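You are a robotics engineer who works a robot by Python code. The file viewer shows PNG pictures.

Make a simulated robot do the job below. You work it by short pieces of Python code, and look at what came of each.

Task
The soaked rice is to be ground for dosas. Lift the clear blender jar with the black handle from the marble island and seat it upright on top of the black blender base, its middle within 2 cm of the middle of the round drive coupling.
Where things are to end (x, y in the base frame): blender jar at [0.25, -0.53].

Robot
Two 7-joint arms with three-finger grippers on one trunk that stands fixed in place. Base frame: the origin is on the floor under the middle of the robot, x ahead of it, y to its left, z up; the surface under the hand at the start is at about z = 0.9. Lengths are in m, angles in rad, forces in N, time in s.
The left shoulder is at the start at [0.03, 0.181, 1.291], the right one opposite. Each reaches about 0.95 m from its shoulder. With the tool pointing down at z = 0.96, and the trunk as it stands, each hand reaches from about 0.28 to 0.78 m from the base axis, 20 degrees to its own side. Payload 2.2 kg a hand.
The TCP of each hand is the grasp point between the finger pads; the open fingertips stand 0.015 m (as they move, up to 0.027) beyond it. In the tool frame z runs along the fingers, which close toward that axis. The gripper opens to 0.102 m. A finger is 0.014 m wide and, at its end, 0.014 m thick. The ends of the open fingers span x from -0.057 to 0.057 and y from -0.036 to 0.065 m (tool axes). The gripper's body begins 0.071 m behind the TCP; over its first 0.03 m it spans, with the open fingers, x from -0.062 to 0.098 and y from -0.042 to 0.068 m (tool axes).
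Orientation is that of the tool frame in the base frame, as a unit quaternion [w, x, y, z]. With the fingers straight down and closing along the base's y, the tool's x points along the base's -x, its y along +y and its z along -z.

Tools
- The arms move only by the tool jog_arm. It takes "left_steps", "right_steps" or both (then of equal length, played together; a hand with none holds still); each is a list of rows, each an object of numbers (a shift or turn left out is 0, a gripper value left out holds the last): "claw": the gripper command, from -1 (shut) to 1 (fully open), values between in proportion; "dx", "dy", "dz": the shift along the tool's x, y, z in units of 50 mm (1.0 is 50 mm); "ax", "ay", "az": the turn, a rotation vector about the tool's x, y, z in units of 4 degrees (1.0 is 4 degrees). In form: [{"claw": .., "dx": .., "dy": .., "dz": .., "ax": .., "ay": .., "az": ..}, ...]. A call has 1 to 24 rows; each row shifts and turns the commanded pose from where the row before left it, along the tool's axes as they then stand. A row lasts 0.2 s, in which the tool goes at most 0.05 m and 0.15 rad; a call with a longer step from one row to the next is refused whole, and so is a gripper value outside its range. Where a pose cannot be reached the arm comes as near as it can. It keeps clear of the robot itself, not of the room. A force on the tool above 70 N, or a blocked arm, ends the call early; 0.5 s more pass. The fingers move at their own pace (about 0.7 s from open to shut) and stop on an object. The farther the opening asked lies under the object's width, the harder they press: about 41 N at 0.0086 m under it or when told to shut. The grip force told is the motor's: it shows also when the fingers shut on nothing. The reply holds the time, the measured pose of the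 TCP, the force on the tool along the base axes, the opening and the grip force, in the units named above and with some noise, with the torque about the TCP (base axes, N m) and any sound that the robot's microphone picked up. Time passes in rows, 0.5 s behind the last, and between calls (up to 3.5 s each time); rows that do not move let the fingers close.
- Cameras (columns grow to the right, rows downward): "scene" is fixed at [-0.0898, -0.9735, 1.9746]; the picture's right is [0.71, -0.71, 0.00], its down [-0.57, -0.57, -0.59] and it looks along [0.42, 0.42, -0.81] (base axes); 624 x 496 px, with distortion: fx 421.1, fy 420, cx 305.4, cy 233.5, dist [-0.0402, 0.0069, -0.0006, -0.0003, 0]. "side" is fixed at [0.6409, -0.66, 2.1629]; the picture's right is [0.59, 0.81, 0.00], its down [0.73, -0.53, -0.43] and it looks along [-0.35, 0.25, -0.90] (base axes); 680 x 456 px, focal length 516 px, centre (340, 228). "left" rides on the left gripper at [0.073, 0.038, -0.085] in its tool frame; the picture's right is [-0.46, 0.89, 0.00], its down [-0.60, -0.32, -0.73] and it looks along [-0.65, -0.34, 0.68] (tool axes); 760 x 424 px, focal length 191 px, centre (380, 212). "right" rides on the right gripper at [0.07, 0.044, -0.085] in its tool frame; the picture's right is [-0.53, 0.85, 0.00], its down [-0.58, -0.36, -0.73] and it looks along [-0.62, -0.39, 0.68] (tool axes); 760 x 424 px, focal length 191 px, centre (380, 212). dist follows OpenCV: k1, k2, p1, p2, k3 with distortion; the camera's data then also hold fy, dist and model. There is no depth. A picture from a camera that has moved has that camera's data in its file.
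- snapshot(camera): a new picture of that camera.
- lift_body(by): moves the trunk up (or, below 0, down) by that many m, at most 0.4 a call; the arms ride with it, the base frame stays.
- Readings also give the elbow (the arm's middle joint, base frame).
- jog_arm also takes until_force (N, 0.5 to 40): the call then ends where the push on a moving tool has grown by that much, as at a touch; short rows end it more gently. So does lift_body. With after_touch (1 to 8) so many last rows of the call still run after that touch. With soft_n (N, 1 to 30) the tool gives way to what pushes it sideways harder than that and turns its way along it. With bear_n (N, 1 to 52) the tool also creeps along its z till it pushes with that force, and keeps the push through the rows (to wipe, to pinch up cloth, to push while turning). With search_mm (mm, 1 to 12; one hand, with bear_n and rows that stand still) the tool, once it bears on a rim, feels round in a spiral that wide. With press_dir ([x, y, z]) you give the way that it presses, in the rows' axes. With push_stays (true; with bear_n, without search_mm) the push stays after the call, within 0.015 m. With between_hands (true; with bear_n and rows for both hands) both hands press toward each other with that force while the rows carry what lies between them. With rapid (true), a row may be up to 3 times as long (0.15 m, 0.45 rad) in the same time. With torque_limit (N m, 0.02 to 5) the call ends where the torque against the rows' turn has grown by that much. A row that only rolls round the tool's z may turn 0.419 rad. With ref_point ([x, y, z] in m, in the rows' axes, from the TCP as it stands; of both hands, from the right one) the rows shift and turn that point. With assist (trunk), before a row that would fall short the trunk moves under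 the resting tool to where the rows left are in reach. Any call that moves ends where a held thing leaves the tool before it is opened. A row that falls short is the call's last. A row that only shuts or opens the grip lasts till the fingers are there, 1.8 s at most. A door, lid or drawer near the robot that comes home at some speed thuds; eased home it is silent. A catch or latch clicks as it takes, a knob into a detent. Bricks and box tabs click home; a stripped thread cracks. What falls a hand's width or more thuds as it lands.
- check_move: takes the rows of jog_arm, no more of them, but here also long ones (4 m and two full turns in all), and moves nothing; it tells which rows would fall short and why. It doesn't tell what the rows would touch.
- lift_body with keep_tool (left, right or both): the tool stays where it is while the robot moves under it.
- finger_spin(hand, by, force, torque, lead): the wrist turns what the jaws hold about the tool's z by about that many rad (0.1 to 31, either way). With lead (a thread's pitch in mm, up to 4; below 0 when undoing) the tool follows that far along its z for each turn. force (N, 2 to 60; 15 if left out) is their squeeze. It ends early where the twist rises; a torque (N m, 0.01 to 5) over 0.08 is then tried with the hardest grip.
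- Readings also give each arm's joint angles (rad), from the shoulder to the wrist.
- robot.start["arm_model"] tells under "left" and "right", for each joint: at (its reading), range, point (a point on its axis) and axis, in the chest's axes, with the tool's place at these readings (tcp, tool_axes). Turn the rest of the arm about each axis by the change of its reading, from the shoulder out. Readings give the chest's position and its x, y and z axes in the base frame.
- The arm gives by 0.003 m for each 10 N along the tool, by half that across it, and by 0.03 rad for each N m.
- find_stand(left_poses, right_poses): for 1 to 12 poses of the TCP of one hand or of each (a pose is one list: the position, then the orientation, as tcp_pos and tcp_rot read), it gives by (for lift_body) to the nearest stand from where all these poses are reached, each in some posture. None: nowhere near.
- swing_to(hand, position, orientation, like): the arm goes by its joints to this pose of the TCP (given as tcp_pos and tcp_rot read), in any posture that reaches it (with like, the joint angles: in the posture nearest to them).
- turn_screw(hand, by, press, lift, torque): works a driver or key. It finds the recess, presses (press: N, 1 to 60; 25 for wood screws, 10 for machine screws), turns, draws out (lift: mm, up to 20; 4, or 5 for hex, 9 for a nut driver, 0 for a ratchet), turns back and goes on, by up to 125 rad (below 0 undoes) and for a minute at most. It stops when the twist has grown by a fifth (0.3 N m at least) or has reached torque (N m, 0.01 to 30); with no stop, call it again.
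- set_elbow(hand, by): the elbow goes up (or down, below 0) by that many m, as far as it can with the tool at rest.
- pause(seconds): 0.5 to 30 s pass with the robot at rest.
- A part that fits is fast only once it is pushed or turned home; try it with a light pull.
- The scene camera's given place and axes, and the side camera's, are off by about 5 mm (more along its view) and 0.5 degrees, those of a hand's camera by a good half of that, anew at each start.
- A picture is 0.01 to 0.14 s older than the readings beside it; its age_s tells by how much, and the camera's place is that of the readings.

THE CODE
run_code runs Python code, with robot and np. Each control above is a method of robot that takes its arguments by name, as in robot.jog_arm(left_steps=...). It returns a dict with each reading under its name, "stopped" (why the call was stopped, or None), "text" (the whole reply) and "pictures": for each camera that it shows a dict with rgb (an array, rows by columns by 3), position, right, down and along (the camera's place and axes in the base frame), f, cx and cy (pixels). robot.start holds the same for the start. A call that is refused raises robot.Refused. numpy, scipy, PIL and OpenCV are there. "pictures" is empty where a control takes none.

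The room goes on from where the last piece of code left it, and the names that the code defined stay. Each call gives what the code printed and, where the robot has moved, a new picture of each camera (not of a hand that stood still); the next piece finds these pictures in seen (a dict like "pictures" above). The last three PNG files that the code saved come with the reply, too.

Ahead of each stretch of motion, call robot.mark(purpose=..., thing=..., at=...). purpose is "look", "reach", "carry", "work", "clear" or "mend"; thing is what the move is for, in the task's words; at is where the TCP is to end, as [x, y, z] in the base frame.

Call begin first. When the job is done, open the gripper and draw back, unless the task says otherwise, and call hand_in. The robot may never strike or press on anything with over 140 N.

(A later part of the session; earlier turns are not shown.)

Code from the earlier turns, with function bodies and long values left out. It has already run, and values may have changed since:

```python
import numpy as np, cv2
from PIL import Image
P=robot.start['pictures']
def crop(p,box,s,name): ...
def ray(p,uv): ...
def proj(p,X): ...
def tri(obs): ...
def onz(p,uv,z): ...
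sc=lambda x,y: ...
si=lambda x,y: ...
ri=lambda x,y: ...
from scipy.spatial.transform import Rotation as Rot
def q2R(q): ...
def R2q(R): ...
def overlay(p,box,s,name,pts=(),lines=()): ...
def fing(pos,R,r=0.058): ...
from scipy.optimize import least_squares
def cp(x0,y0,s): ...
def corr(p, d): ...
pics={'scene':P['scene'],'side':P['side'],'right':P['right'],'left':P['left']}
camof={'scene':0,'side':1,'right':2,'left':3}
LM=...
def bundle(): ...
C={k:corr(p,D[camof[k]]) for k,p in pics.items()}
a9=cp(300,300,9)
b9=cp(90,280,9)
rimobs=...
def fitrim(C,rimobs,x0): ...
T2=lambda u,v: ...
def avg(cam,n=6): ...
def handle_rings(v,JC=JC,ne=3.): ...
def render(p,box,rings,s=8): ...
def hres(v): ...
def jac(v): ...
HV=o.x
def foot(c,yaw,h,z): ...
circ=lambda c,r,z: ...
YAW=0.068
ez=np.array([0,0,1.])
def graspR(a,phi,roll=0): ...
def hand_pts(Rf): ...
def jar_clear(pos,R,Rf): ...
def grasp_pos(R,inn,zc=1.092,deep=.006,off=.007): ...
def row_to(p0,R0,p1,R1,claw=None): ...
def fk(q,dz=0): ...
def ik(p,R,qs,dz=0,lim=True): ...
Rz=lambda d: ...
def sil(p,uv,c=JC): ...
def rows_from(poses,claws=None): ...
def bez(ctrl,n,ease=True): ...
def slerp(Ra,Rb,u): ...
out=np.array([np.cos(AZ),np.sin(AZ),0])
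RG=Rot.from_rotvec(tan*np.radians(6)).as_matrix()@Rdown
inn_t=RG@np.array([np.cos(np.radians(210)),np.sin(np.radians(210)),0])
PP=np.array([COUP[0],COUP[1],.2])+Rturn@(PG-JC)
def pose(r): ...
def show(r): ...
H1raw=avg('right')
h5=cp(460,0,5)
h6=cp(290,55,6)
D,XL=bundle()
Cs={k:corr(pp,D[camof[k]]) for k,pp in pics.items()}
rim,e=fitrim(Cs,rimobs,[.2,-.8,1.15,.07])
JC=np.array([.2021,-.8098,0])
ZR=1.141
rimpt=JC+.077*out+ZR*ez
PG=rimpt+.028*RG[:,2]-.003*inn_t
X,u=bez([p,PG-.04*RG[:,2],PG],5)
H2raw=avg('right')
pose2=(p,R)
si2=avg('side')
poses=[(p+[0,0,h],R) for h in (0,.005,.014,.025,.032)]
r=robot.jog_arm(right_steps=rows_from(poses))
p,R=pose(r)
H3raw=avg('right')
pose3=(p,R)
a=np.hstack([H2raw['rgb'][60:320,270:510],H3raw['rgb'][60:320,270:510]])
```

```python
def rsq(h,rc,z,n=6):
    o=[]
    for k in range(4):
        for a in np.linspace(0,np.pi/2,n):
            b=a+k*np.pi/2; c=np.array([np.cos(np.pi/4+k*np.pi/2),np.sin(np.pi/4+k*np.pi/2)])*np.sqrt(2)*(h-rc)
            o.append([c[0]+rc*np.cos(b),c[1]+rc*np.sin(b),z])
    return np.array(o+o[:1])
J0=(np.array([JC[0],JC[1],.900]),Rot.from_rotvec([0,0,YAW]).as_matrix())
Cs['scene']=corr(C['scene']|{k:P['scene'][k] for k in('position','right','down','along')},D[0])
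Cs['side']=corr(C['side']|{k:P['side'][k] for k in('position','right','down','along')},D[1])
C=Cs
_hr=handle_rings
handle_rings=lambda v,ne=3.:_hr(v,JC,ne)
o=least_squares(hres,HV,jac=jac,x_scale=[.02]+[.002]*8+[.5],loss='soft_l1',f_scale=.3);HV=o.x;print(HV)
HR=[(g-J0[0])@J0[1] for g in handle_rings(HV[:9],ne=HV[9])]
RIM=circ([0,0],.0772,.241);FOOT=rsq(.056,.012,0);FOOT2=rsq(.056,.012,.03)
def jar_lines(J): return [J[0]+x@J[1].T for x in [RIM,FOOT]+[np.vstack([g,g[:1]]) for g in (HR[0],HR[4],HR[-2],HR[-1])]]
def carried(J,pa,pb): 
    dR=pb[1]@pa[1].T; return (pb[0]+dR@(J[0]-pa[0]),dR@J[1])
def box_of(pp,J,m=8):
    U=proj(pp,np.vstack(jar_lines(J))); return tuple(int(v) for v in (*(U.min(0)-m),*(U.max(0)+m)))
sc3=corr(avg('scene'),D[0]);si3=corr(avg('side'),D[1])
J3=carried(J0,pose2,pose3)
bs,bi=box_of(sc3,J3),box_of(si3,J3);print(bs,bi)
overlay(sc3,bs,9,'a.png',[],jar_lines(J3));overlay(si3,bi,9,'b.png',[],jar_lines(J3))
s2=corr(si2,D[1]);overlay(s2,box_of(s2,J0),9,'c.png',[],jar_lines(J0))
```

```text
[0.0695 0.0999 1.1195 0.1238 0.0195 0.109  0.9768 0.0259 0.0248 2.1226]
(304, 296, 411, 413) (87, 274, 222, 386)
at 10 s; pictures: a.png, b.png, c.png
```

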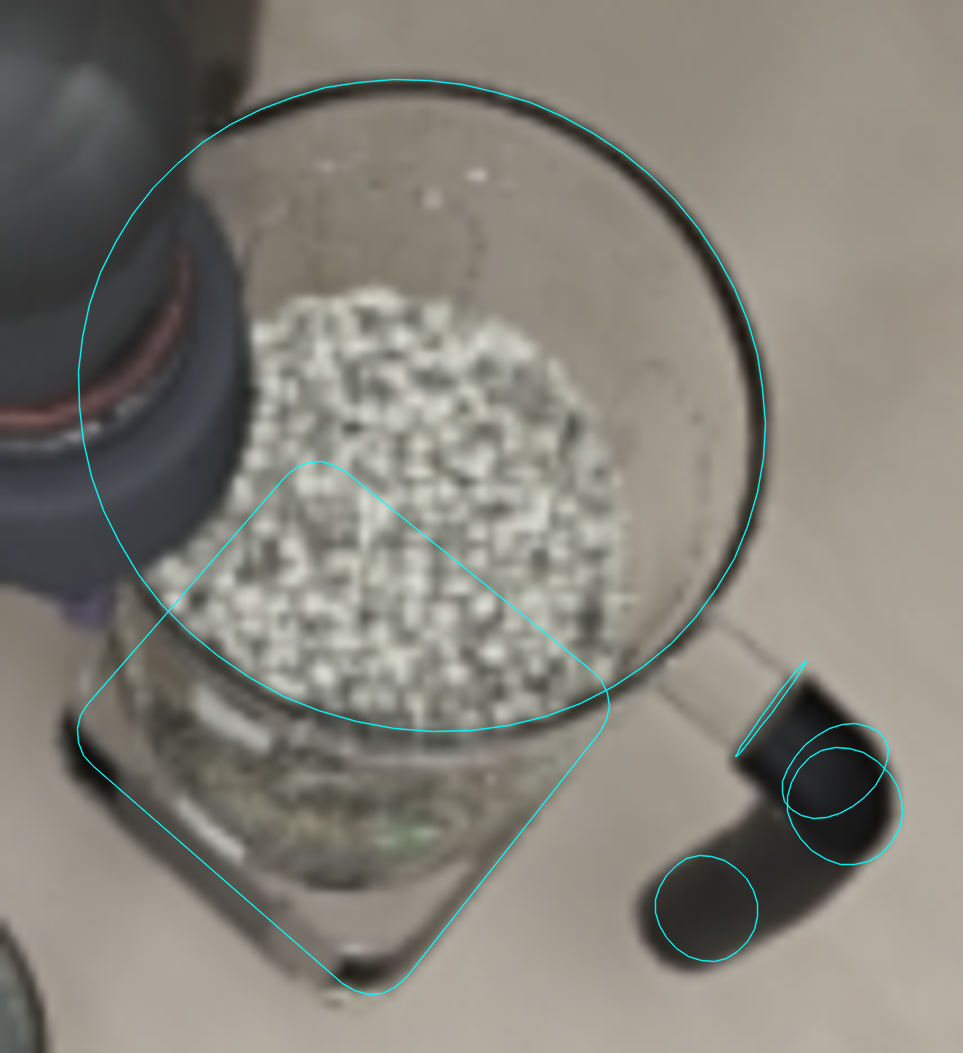

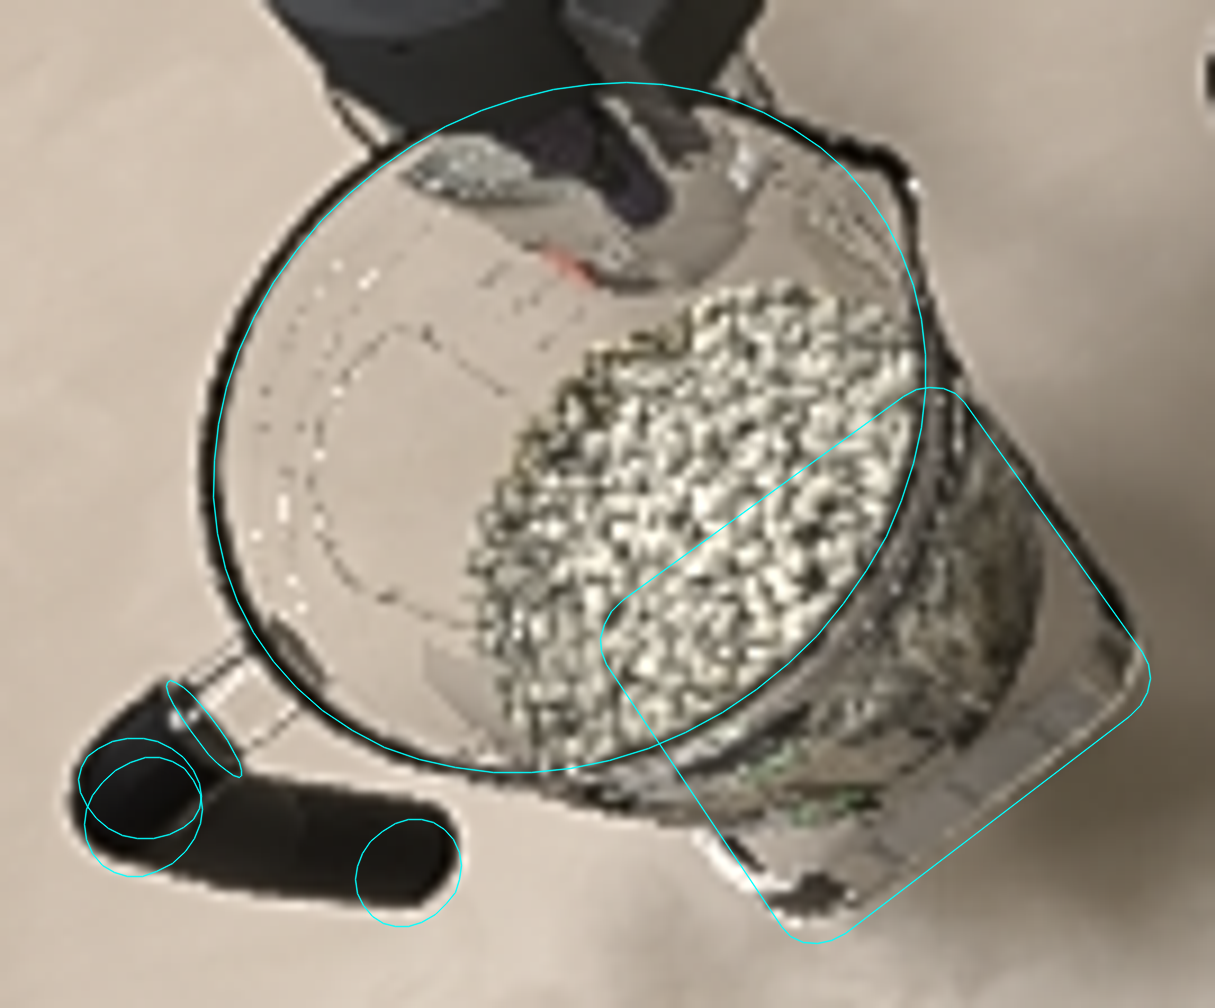

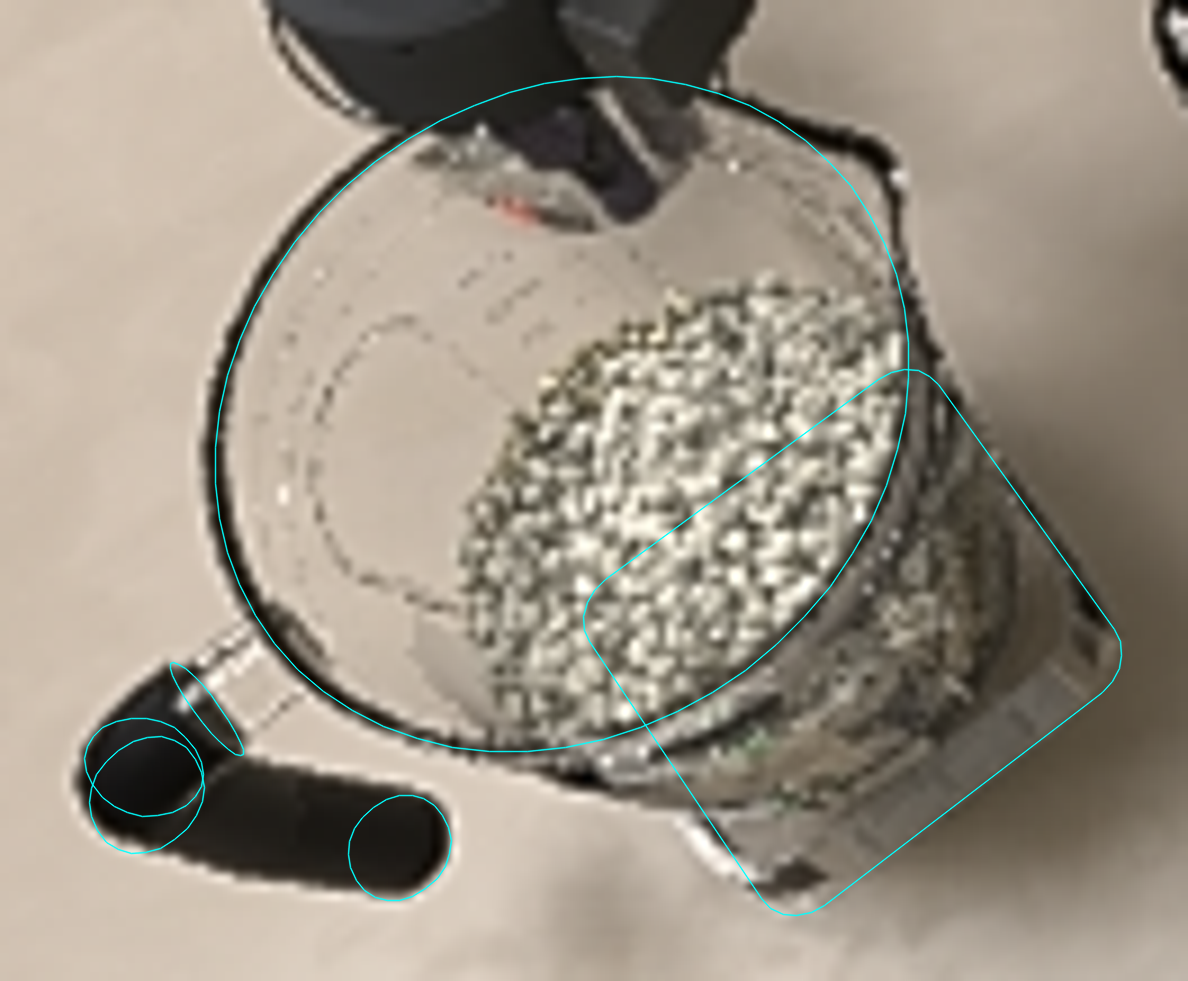

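```python
def hmask(pp,J,m=5):
    U=proj(pp,np.vstack([J[0]+g@J[1].T for g in HR])); b=tuple(int(v) for v in (*(U.min(0)-m),*(U.max(0)+m)))
    g=pp['rgb'][b[1]:b[3],b[0]:b[2]].astype(float).mean(2); bg=np.percentile(g,75)
    return b,np.clip((bg-15-g)/(bg-15-65),0,1).astype(np.float32)
def fit_jar(J,hpics,rimpts,footpts,prior=(.01,.05)):
    hm=[(pp,)+hmask(pp,J) for pp in hpics]
    def mk(v): return (J[0]+v[:3],Rot.from_rotvec(v[3:]).as_matrix()@J[1])
    def local(Jv,pp,uv,z):
        o,d=ray(pp,uv);o=(o-Jv[0])@Jv[1];d=d@Jv[1];return (o+d*(z-o[2])/d[2])[:2]
    def res(v):
        Jv=mk(v);r=[v[:3]/prior[0],v[3:]/prior[1]]
        for pp,b,t in hm:
            m=render(pp,b,[Jv[0]+g@Jv[1].T for g in HR]); m=cv2.resize(m.astype(np.float32)/255,(b[2]-b[0],b[3]-b[1]),interpolation=cv2.INTER_AREA)
            r.append(cv2.GaussianBlur(m-t,(0,0),.7).ravel()*1.5)
        r.append([(np.hypot(*local(Jv,pp,uv,.241))-.0775)/.0008 for pp,uv in rimpts])
        r.append([(np.abs(local(Jv,pp,uv,0)).max()-.056)/.001 for pp,uv in footpts])
        return np.concatenate(r).astype(float)
    def jc(v): return np.array([(res(v+e)-res(v-e))/(2*e.sum()) for e in np.diag([.0005]*3+[.003]*3)]).T
    o=least_squares(res,np.zeros(6),jac=jc,x_scale=[.002]*3+[.01]*3,loss='soft_l1')
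    n=len(rimpts)+len(footpts);print('res',o.fun[-n:].round(1));return mk(o.x)
fa=cp(bs[0],bs[1],9);fb=cp(bi[0],bi[1],9)
rp=[(sc3,fa(*u)) for u in [(300,100),(400,88),(510,105),(620,163),(700,245),(750,350),(758,460),(735,560),(660,665),(540,730),(420,738),(300,705),(200,642)]]+[(si3,fb(*u)) for u in [(370,160),(290,245),(230,345),(208,450),(215,550),(260,650),(340,728),(430,768),(760,112),(935,380),(880,560),(780,670)]]
fp=[(sc3,fa(*u)) for u in [(100,795),(200,890),(290,972),(440,922),(520,822)]]+[(si3,fb(*u)) for u in [(900,875),(1000,800),(1110,715),(1125,615),(1040,490)]]
J3f=fit_jar(J3,[sc3,si3],rp,fp)
print(J3f[0],J3[0],np.degrees(Rot.from_matrix(J3f[1]).as_rotvec()))
overlay(sc3,bs,9,'a.png',[],jar_lines(J3f));overlay(si3,bi,9,'b.png',[],jar_lines(J3f))
H3=corr(H3raw,D[2]);overlay(H3,(270,60,510,320),4,'c.png',[],jar_lines(J3f))
```

```text
res [-0.2 -0.7 -0.3 -0.6 -0.4 -0.4 -1.1 -0.2  0.8  1.  -0.3 -1.6 -1.8  1.9
  0.7  1.6  0.8  0.7  0.4  0.6  1.  -0.8  3.2  2.  -0.2 -0.4  0.8  1.2
  0.3  0.2  1.3  1.4  1.1 -0.2  0.6]
[ 0.1949 -0.8073  0.929 ] [ 0.2004 -0.8091  0.9303] [0.7353 1.1314 3.4589]
at 10 s; pictures: a.png, b.png, c.png
```

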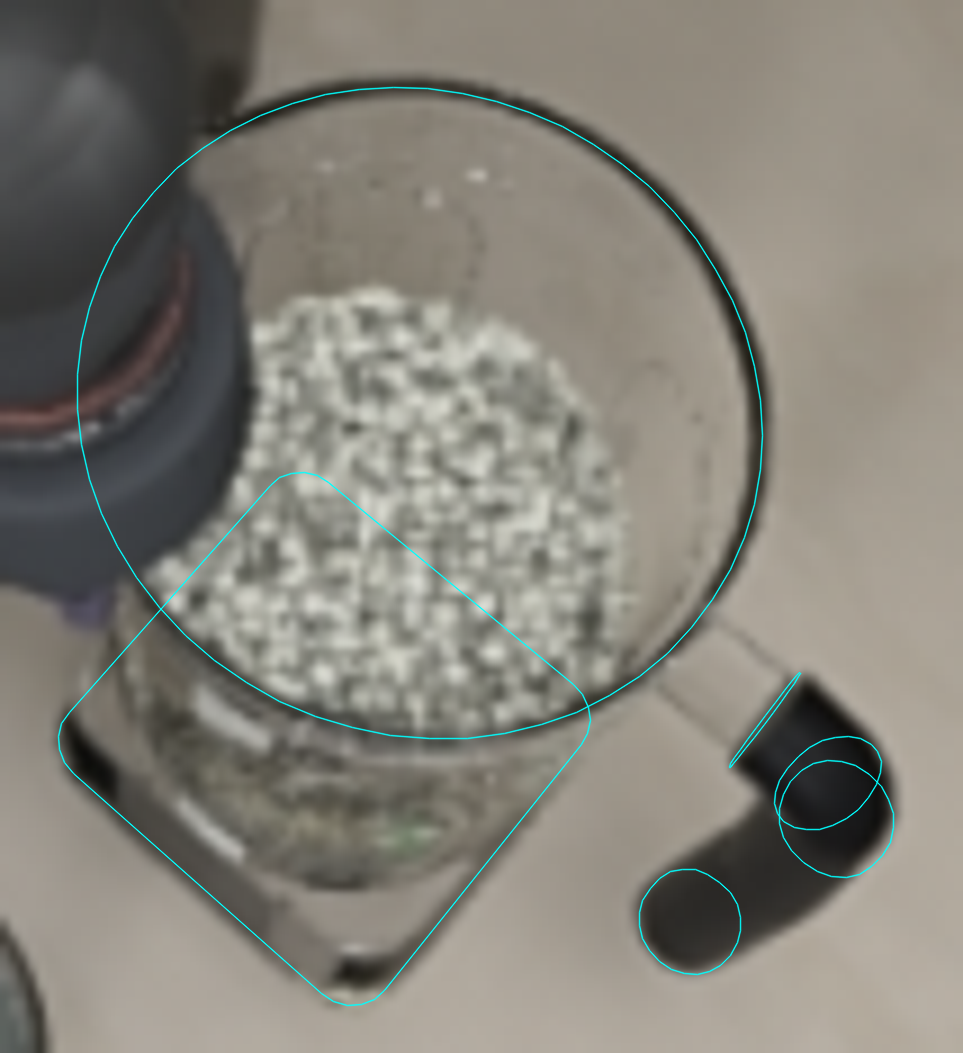

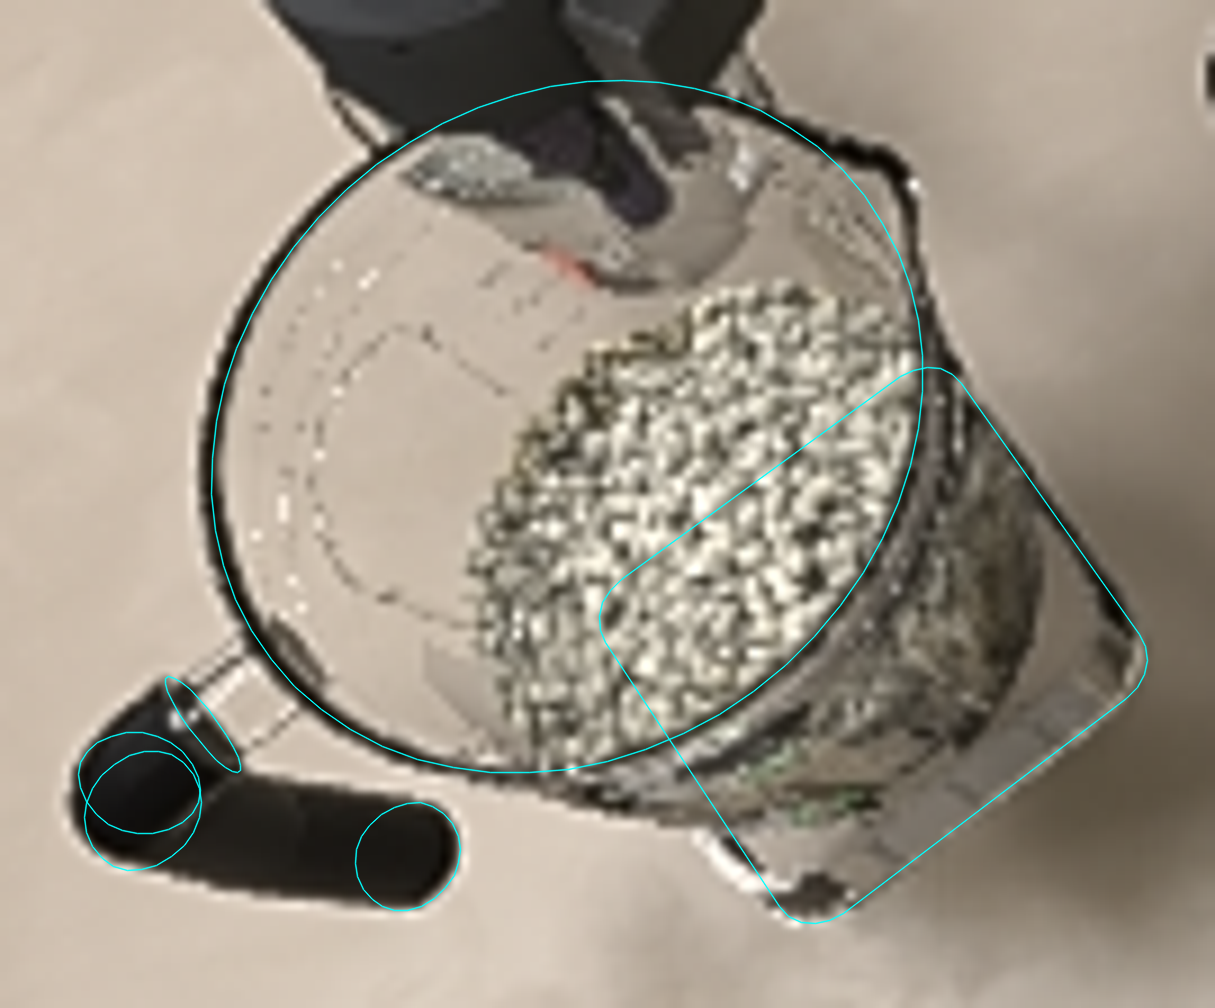

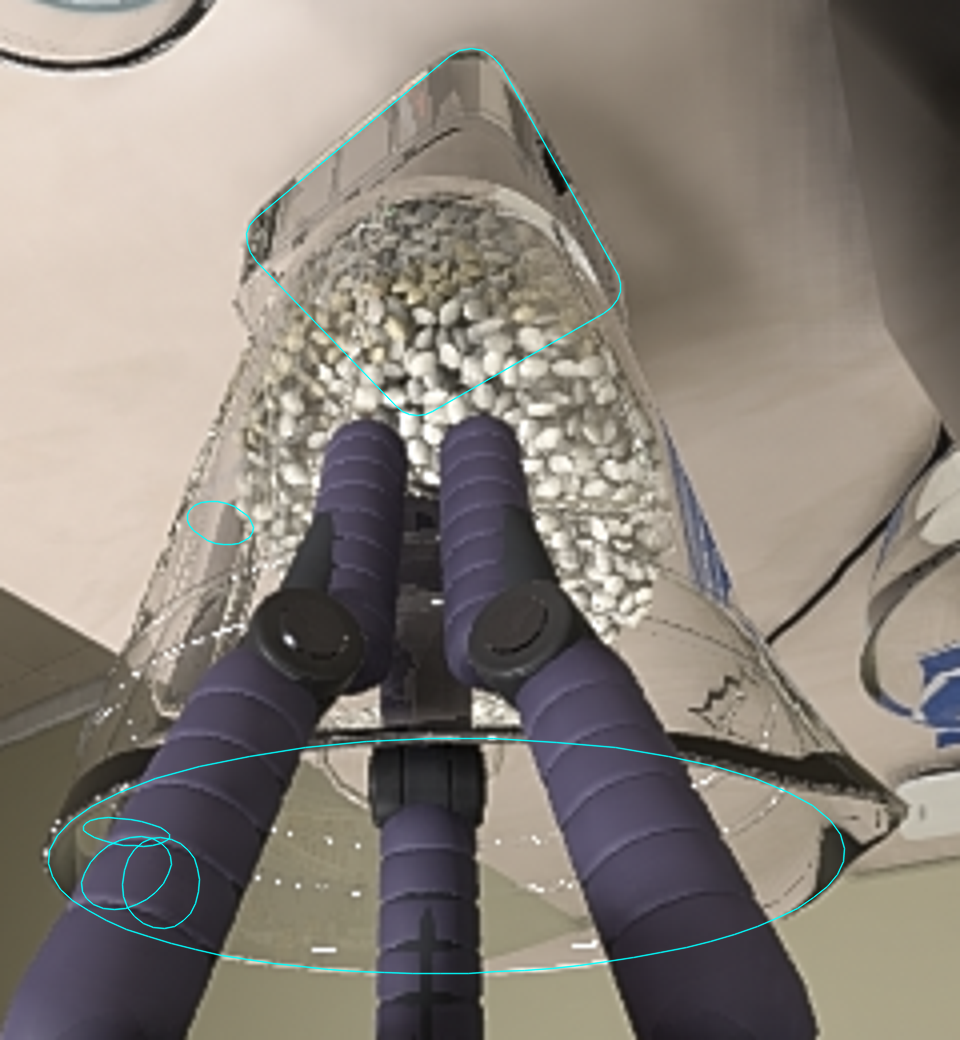

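```python
PC=np.mean([XL[k] for k in('p1','p2','p3','p4')],0); TGT=np.array([(PC[0]*2+XL['coupling'][0])/3,(PC[1]*2+XL['coupling'][1])/3]);print(TGT)
def tool_for(Jt,Jnow,pnow):
    dR=Jt[1]@Jnow[1].T; return (Jt[0]+dR@(pnow[0]-Jnow[0]),dR@pnow[1])
end=np.array([*TGT,1.136]); s=J3f[0]
X,u=bez([s,[s[0],s[1],1.16],[s[0],s[1]+.01,1.2],[end[0]-.006,end[1]-.05,1.175],end],22)
Js=[(x,slerp(J3f[1],np.eye(3),min(1,t*1.3))) for x,t in zip(X,u)]
for x in X:
    d1=np.hypot(max(0,-.655-(x[1]+.06)),max(0,x[2]-1.092)); d2=np.hypot(max(0,-.585-(x[1]+.06)),max(0,x[2]-1.122))
    print(x,round(d1,3),round(d2,3))
poses=[tool_for(J,J3f,pose3) for J in Js]
rows=rows_from(poses)
ck=robot.check_move(right_steps=rows)['text'];print(ck)
```

```text
[ 0.2529 -0.5339]
[ 0.1949 -0.8073  0.929 ] 0.092 0.162
[ 0.1949 -0.8073  0.9365] 0.092 0.162
[ 0.1949 -0.8072  0.948 ] 0.092 0.162
[ 0.195  -0.8071  0.9631] 0.092 0.162
[ 0.195  -0.8069  0.9814] 0.092 0.162
[ 0.1951 -0.8063  1.0025] 0.091 0.161
[ 0.1953 -0.8051  1.0259] 0.09 0.16
[ 0.1957 -0.8027  1.0513] 0.088 0.158
[ 0.1966 -0.7983  1.078 ] 0.083 0.153
[ 0.1983 -0.7904  1.105 ] 0.077 0.145
[ 0.2013 -0.7767  1.1304] 0.073 0.132
[ 0.2059 -0.7559  1.1506] 0.071 0.114
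[ 0.2117 -0.7299  1.163 ] 0.073 0.094
[ 0.2179 -0.7022  1.1689] 0.077 0.074
[ 0.2241 -0.6746  1.1705] 0.078 0.057
[ 0.23   -0.6482  1.1692] 0.077 0.047
[ 0.2354 -0.6235  1.1661] 0.074 0.044
[ 0.2402 -0.601   1.1618] 0.07 0.04
[ 0.2444 -0.5809  1.1567] 0.065 0.035
[ 0.2478 -0.5638  1.1511] 0.059 0.029
[ 0.2504 -0.5501  1.1455] 0.053 0.023
[ 0.2521 -0.54    1.1402] 0.048 0.018
[ 0.2529 -0.5339  1.136 ] 0.044 0.014
every row is in reach
at 10 s; pictures: scene, side
```

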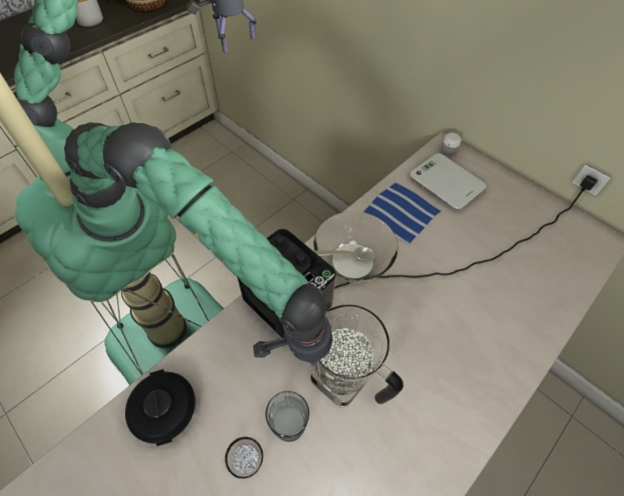

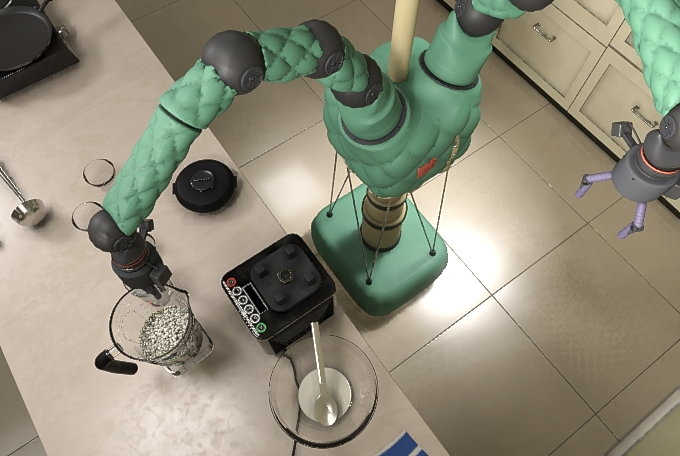

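```python
H4raw=avg('right',3); si4=corr(avg('side',3),D[1])
a=np.hstack([H3raw['rgb'][60:320,270:510],H4raw['rgb'][60:320,270:510]])
Image.fromarray(a).resize((a.shape[1]*3,a.shape[0]*3),Image.BICUBIC).save('a.png')
overlay(si4,bi,8,'b.png',[],jar_lines(J3f))
r=robot.snapshot(camera='right');print(r['text'])
```

```text
taken
at 10 s; pictures: a.png, b.png
```

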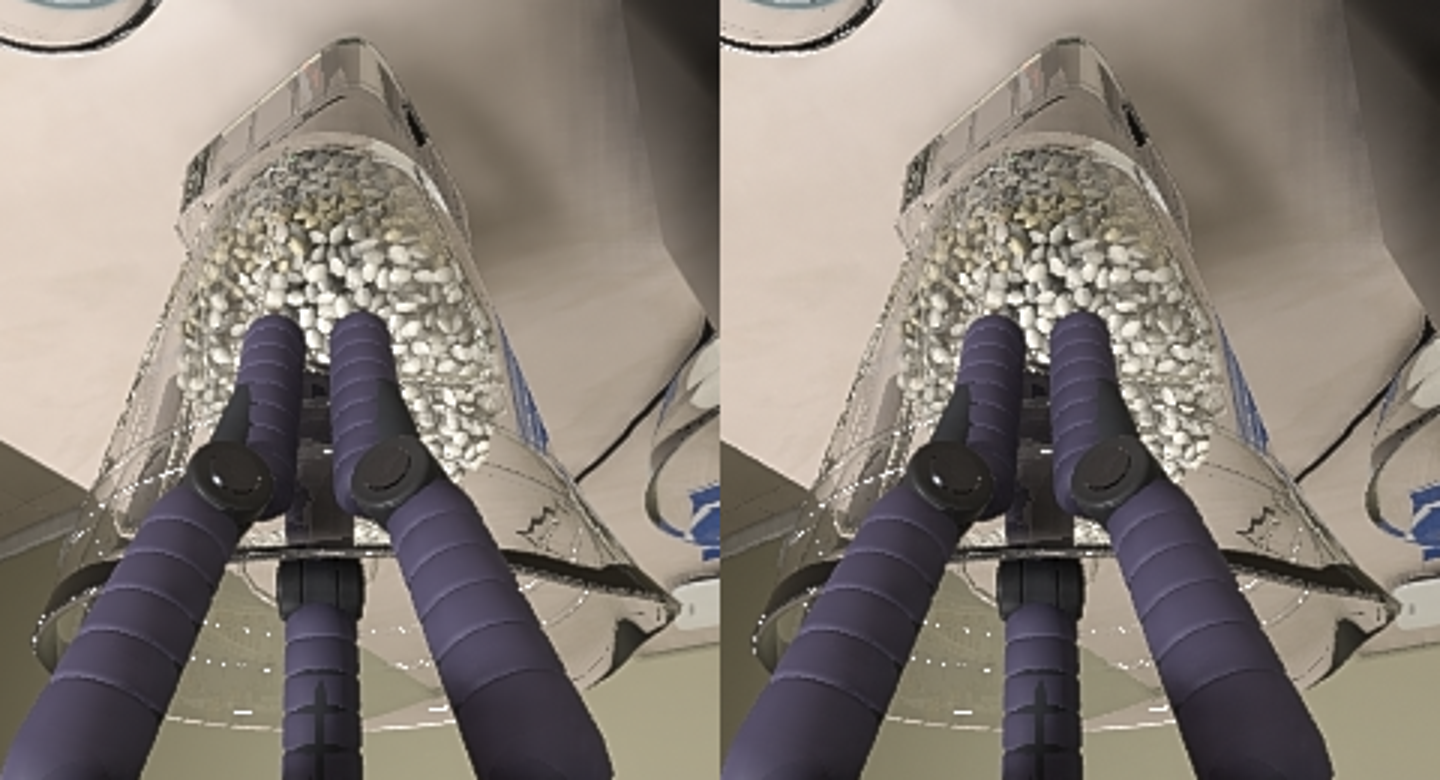

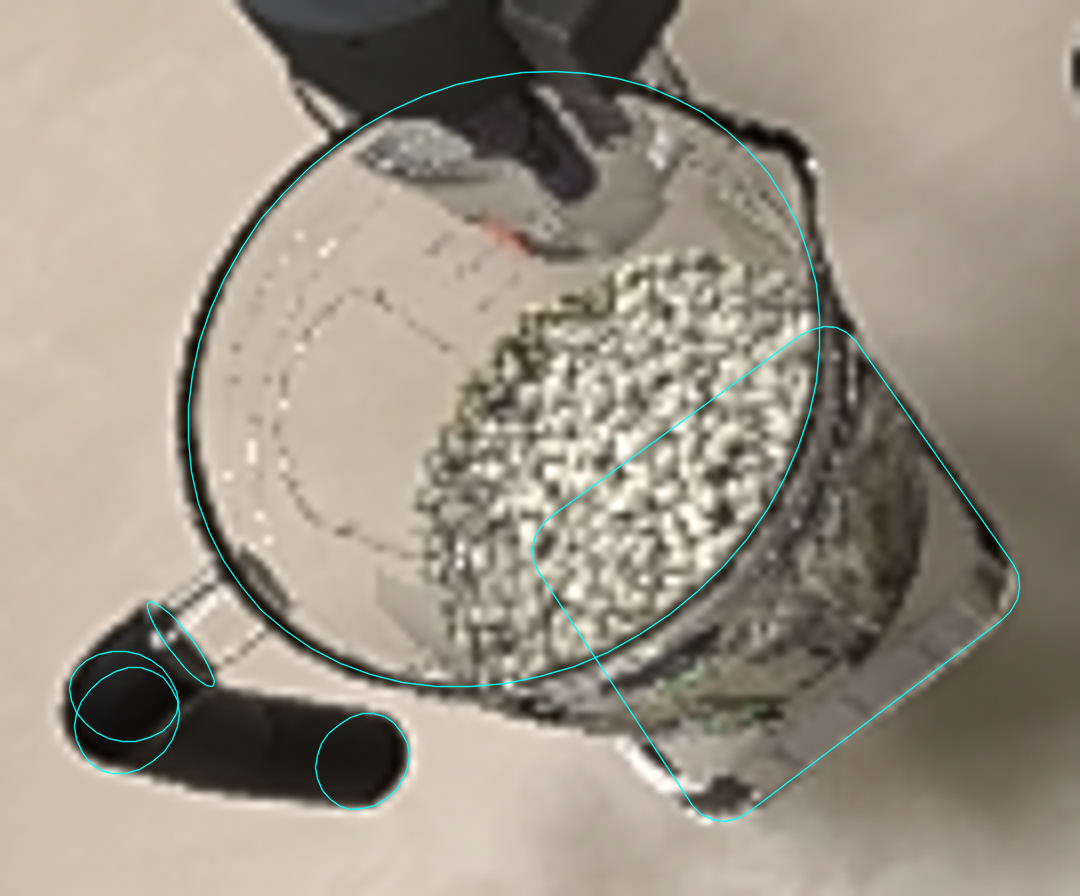

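```python
robot.mark(purpose='carry',thing='blender jar',at=[float(v) for v in poses[-1][0]-[0,0,.035]])
r=robot.jog_arm(right_steps=rows)
show(r); p,R=pose(r); print(p-poses[-1][0],np.degrees(Rot.from_matrix(R@poses[-1][1].T).as_rotvec()))
pose5=(p,R); J5=carried(J3f,pose3,pose5); print(J5[0],np.degrees(Rot.from_matrix(J5[1]).as_rotvec()))
```

```text
stopped None
clock: 15.5
right_tcp_pos: [0.1901, -0.4911, 1.3525]
right_tcp_rot: [0.054, 0.031, 0.997, -0.034]
right_contact_force: [-0.2, -0.4, -15.5]
right_torque: [0.83, 1.13, -0.01]
right_width: 0.0057
right_gripper_force: 40.9
right_joint angles: [0.916, -0.611, 0.295, 1.909, -0.18, 1.145, -0.833]
right_elbow: [-0.0482, -0.2016, 1.6478]
right joints allow a turn about the tool's z of: [3.84, -2.094]
trunk travel left (down, up): [-0.375, 0.165]
chest position: [0.0024, -0.0028, 1.2886]
chest axes: [[1.0, 0.0, -0.0026], [0.0, 1.0, 0.0023], [0.0026, -0.0023, 1.0]]
[-0.0006  0.0018  0.0023] [-0.0187 -0.0067 -0.2199]
[ 0.2522 -0.5323  1.1383] [-0.0187 -0.0067 -0.2199]
at 16 s; pictures: scene, right, side
```

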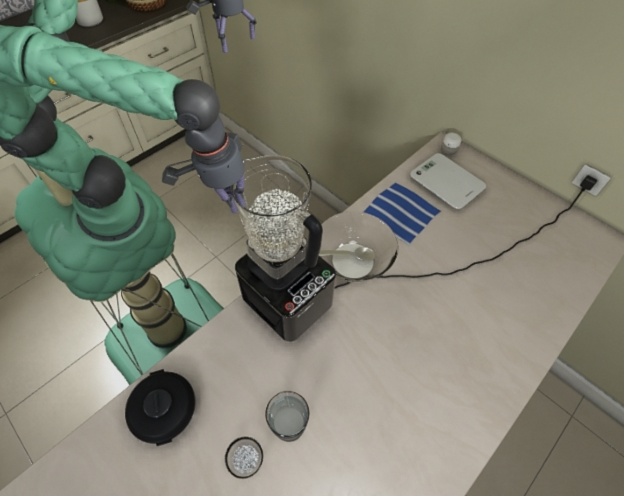

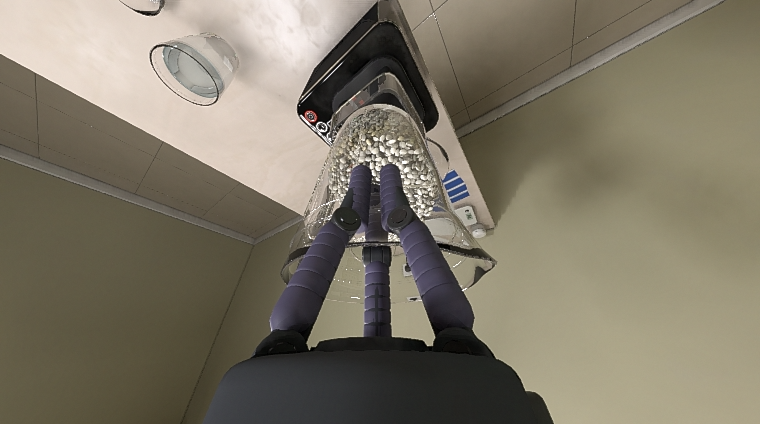

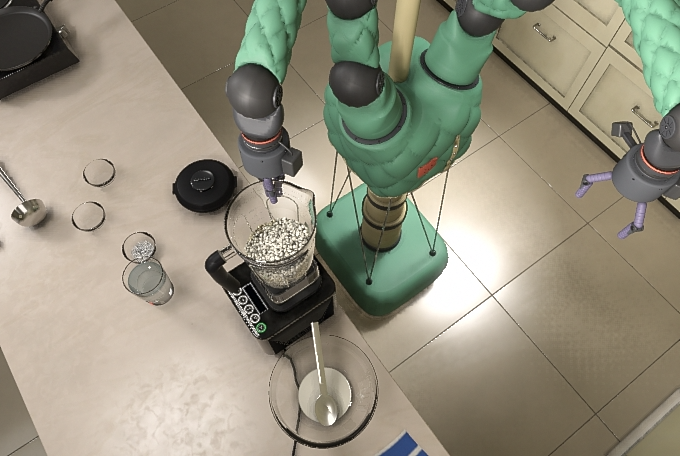

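```python
sc5=corr(avg('scene'),D[0]);si5=corr(avg('side'),D[1]);H5=corr(avg('right'),D[2])
def bright(pp,g=.6):
    q=dict(pp);q['rgb']=(255*(pp['rgb']/255.)**g).astype(np.uint8);return q
PAD=rsq(.062,.022,1.102)+[*TGT,0]
b5s=(230,150,340,310);b5i=(198,172,345,340)
overlay(bright(sc5),b5s,8,'a.png',[],jar_lines(J5)+[PAD]);overlay(bright(si5),b5i,8,'b.png',[],jar_lines(J5)+[PAD])
overlay(bright(H5),(290,30,450,160),8,'c.png',[XL['red'],XL['b1']],jar_lines(J5)+[PAD])
```

```text
at 16 s; pictures: a.png, b.png, c.png
```

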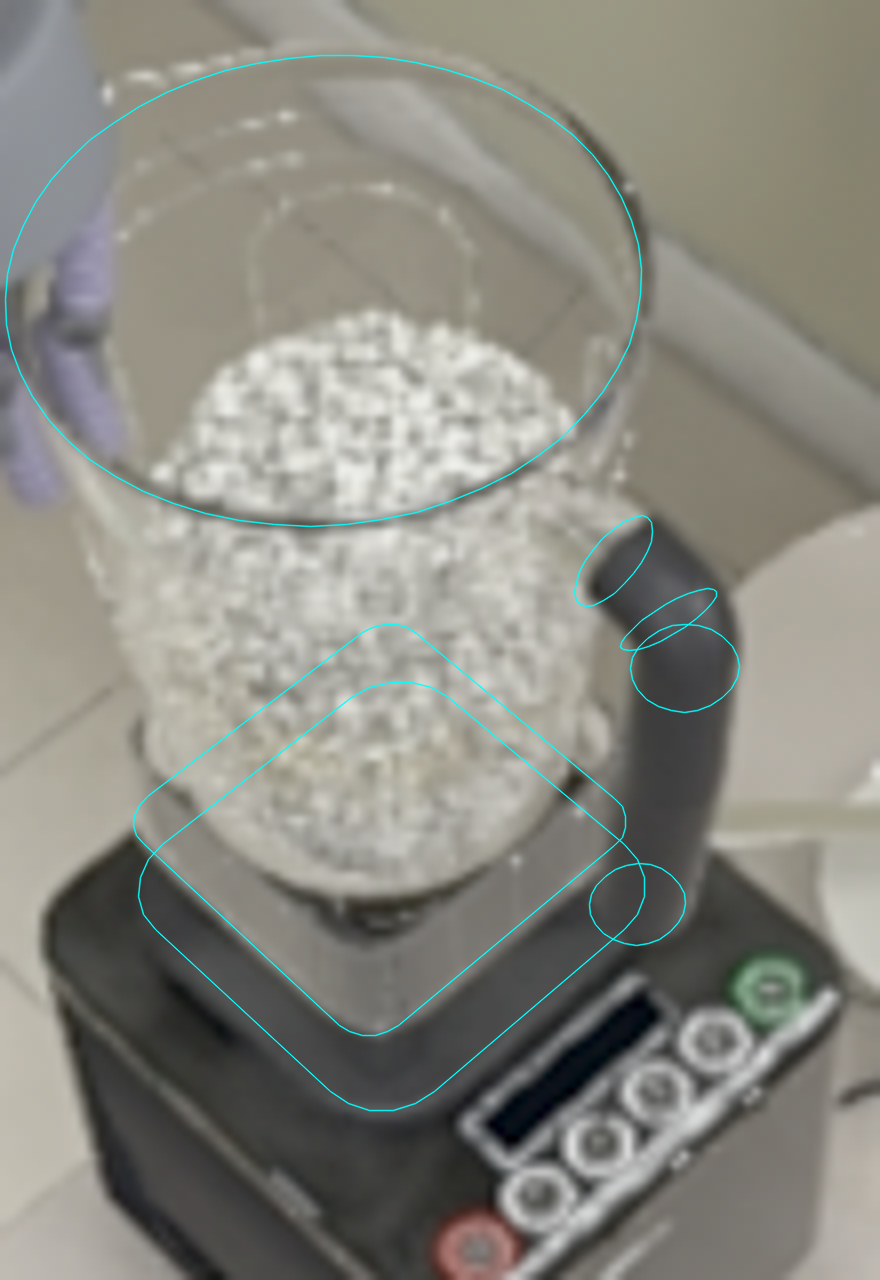

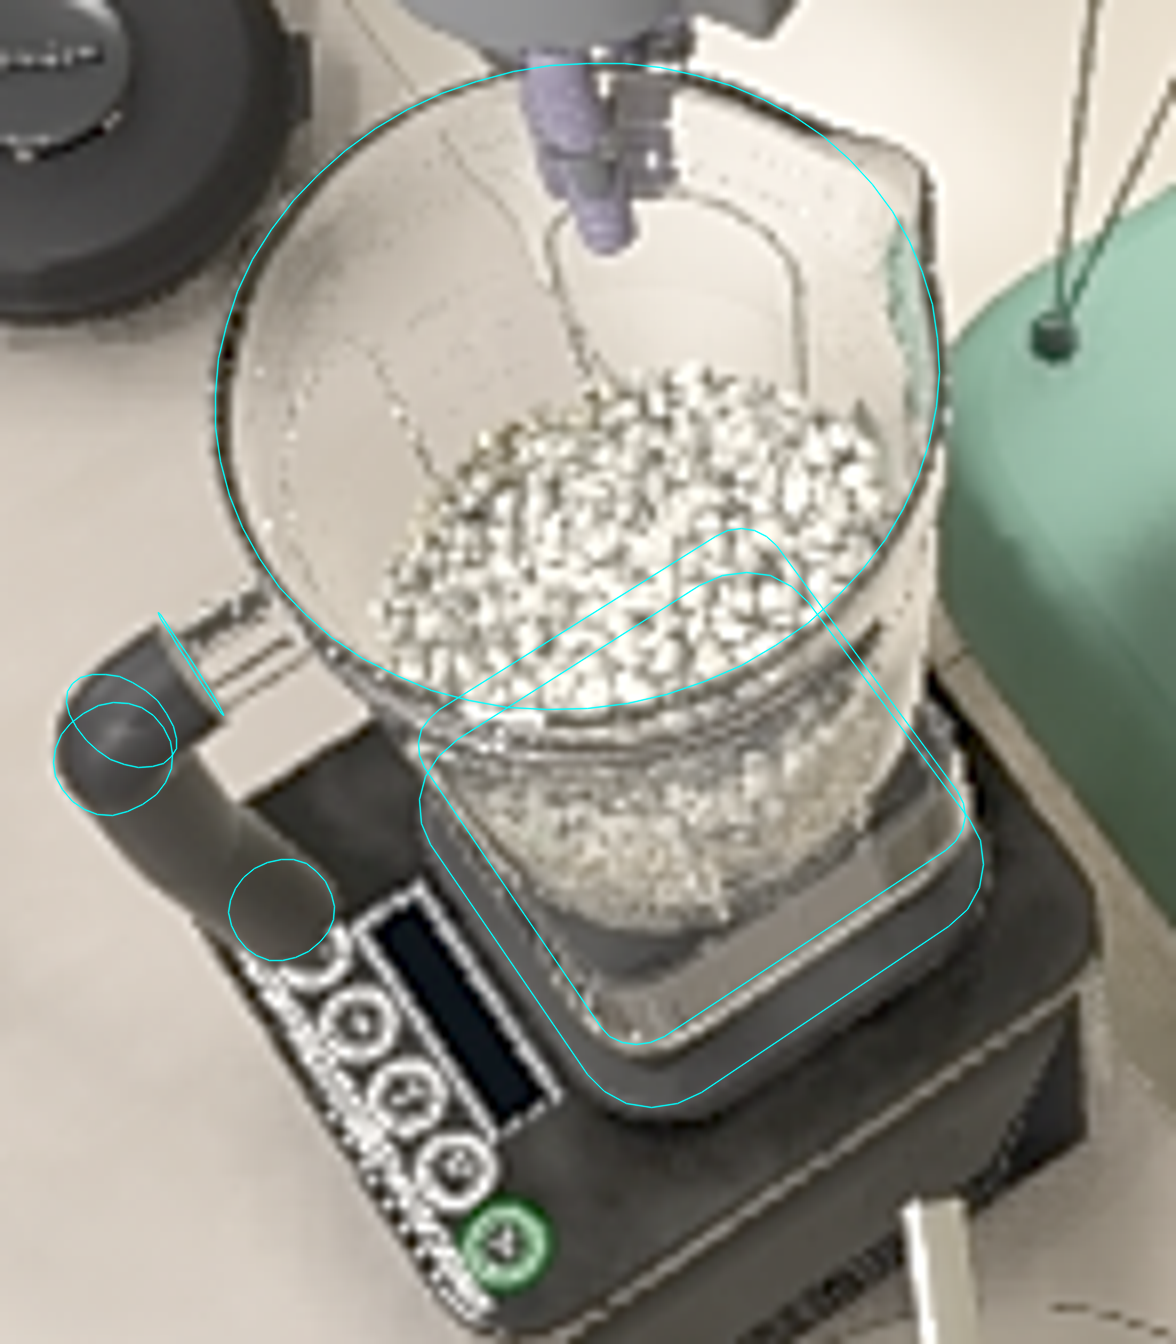

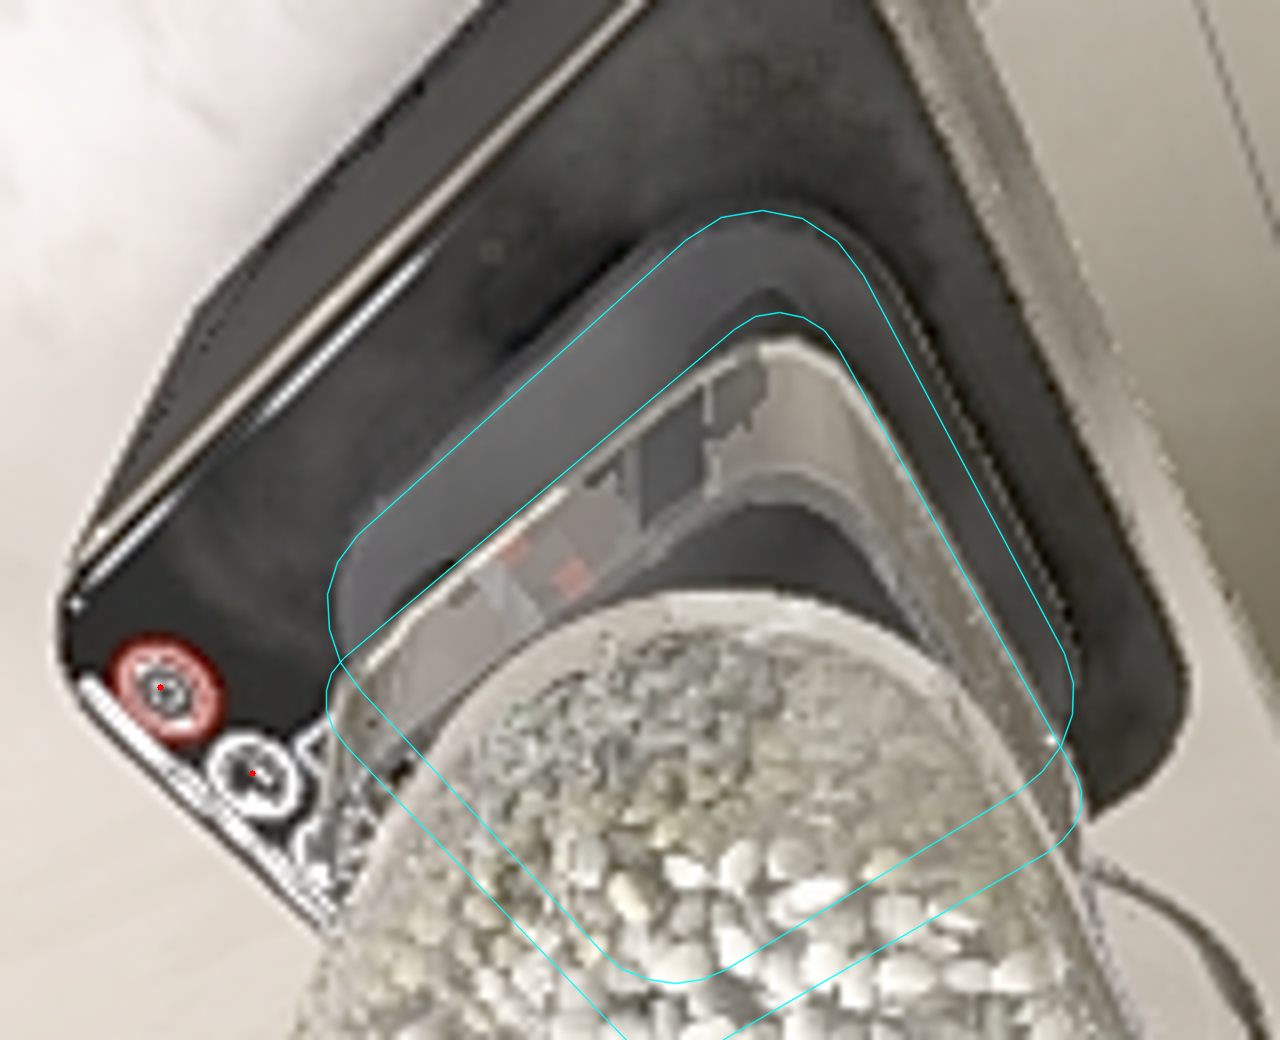

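```python
cpose=lambda pp:(np.array(pp['position']),np.stack([pp['right'],pp['down'],pp['along']],1))
J5c=carried(J3f,cpose(H3),cpose(H5)); print('by camera pose',J5c[0],np.degrees(Rot.from_matrix(J5c[1]).as_rotvec()))
ga=cp(230,150,8);gb=cp(198,172,8);gc=cp(290,30,8)
edges={'scene':(sc5,[ga(*u) for u in [(160,858),(250,940),(335,1018),(420,1012),(510,938),(595,868)]]),
'side':(si5,[gb(*u) for u in [(460,832),(530,932),(590,1018),(700,1030),(820,950),(940,870)]]),
'hand':(H5,[gc(*u) for u in [(375,650),(550,490),(720,360),(860,395),(950,555),(1045,722)]])}
for k,(pp,Ls) in edges.items(): print(k,[ (onz(pp,uv,J5c[0][2])[:2]-TGT).round(4) for uv in Ls])
rp=[(sc5,ga(*u)) for u in [(130,470),(220,515),(310,528),(420,513),(530,468),(620,385),(648,290),(630,195),(570,118),(450,62),(300,48)]]+[(si5,gb(*u)) for u in [(470,90),(380,140),(290,225),(238,325),(222,430),(250,555),(340,660),(600,718),(720,682),(830,610),(905,510),(942,400),(750,102)]]
fp=[(pp,uv) for pp,Ls in edges.values() for uv in Ls]
J5f=fit_jar(J5c,[],rp,fp,prior=(.005,.01)); print(J5f[0],np.degrees(Rot.from_matrix(J5f[1]).as_rotvec()),TGT)
print('red by hand cam',onz(H5,gc(167,690),XL['red'][2]),XL['red'])
```

```text
by camera pose [ 0.2553 -0.5338  1.138 ] [-0.0266 -0.0247 -0.1871]
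scene [array([-0.0561,  0.0383]), array([-0.0561, -0.0023]), array([-0.0562, -0.0395]), array([-0.0374, -0.0555]), array([-0.0015, -0.0558]), array([ 0.0334, -0.0562])]
side [array([-0.0237, -0.0561]), array([ 0.0107, -0.0558]), array([ 0.0397, -0.0555]), array([ 0.0591, -0.0341]), array([0.0591, 0.0033]), array([0.0591, 0.0413])]
hand [array([-0.0544, -0.0365]), array([-0.0559,  0.0071]), array([-0.0543,  0.0415]), array([-0.0371,  0.0571]), array([-0.0069,  0.0571]), array([0.0303, 0.0572])]
res [-2.7  0.2  0.9  0.   0.3  0.8 -0.8 -0.1  1.7  1.7  3.8  1.1 -0.9 -1.6
 -2.  -1.5  0.3  1.2 -0.7 -1.9 -1.9 -1.8 -0.  -0.1  1.9  1.7  1.7  0.1
  0.3  0.6  0.9  0.4  0.1  1.1  1.1  1.  -0.   1.6  0.2  0.2  0.3  0.5]
[ 0.2548 -0.5332  1.1375] [-0.0317 -0.0913 -0.164 ] [ 0.2529 -0.5339]
red by hand cam [ 0.1917 -0.6368  1.0884] [ 0.1905 -0.6376  1.0884]
at 16 s; pictures: none, as the robot has not moved
```

```python
dzs=np.cumsum([0,.005,.005,.004,.004,.005,.005,.003,.002,.002,.002,.002,.002,.002])
dxy=np.array([-.0014,-.0005,0])
poses=[(p+dxy*min(1,i/2)-[0,0,h],R) for i,h in enumerate(dzs)]
robot.mark(purpose='carry',thing='blender jar',at=[float(v) for v in p+dxy-[0,0,.037]])
r=robot.jog_arm(right_steps=rows_from(poses),until_force=9)
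show(r); p,R=pose(r); pose6=(p,R); print(p-pose5[0],np.degrees(Rot.from_matrix(R@pose5[1].T).as_rotvec()))
```

```text
stopped stopped in row 13 (right hand): the force on the tool changed by as much as was asked; the commanded pose now lies on the row's line, as far along as the tool got
clock: 19.0
right_tcp_pos: [0.1905, -0.4917, 1.3112]
right_tcp_rot: [0.057, 0.032, 0.997, -0.035]
right_contact_force: [0.6, -0.2, -14.2]
right_torque: [0.83, 0.94, 0.0]
right_width: 0.0057
right_gripper_force: 40.8
right_joint angles: [0.962, -0.609, 0.346, 1.967, -0.166, 1.026, -0.864]
right_elbow: [-0.038, -0.2088, 1.6453]
right joints allow a turn about the tool's z of: [3.84, -2.094]
trunk travel left (down, up): [-0.375, 0.165]
chest position: [0.0024, -0.0028, 1.2886]
chest axes: [[1.0, 0.0, -0.0027], [0.0, 1.0, 0.0023], [0.0027, -0.0023, 1.0]]
stopped in row 13 (right hand): the force on the tool changed by as much as was asked; the commanded pose now lies on the row's line, as far along as the tool got
[ 0.0004 -0.0006 -0.0413] [-0.1188 -0.3433 -0.1088]
at 19 s; pictures: scene, right, side
```

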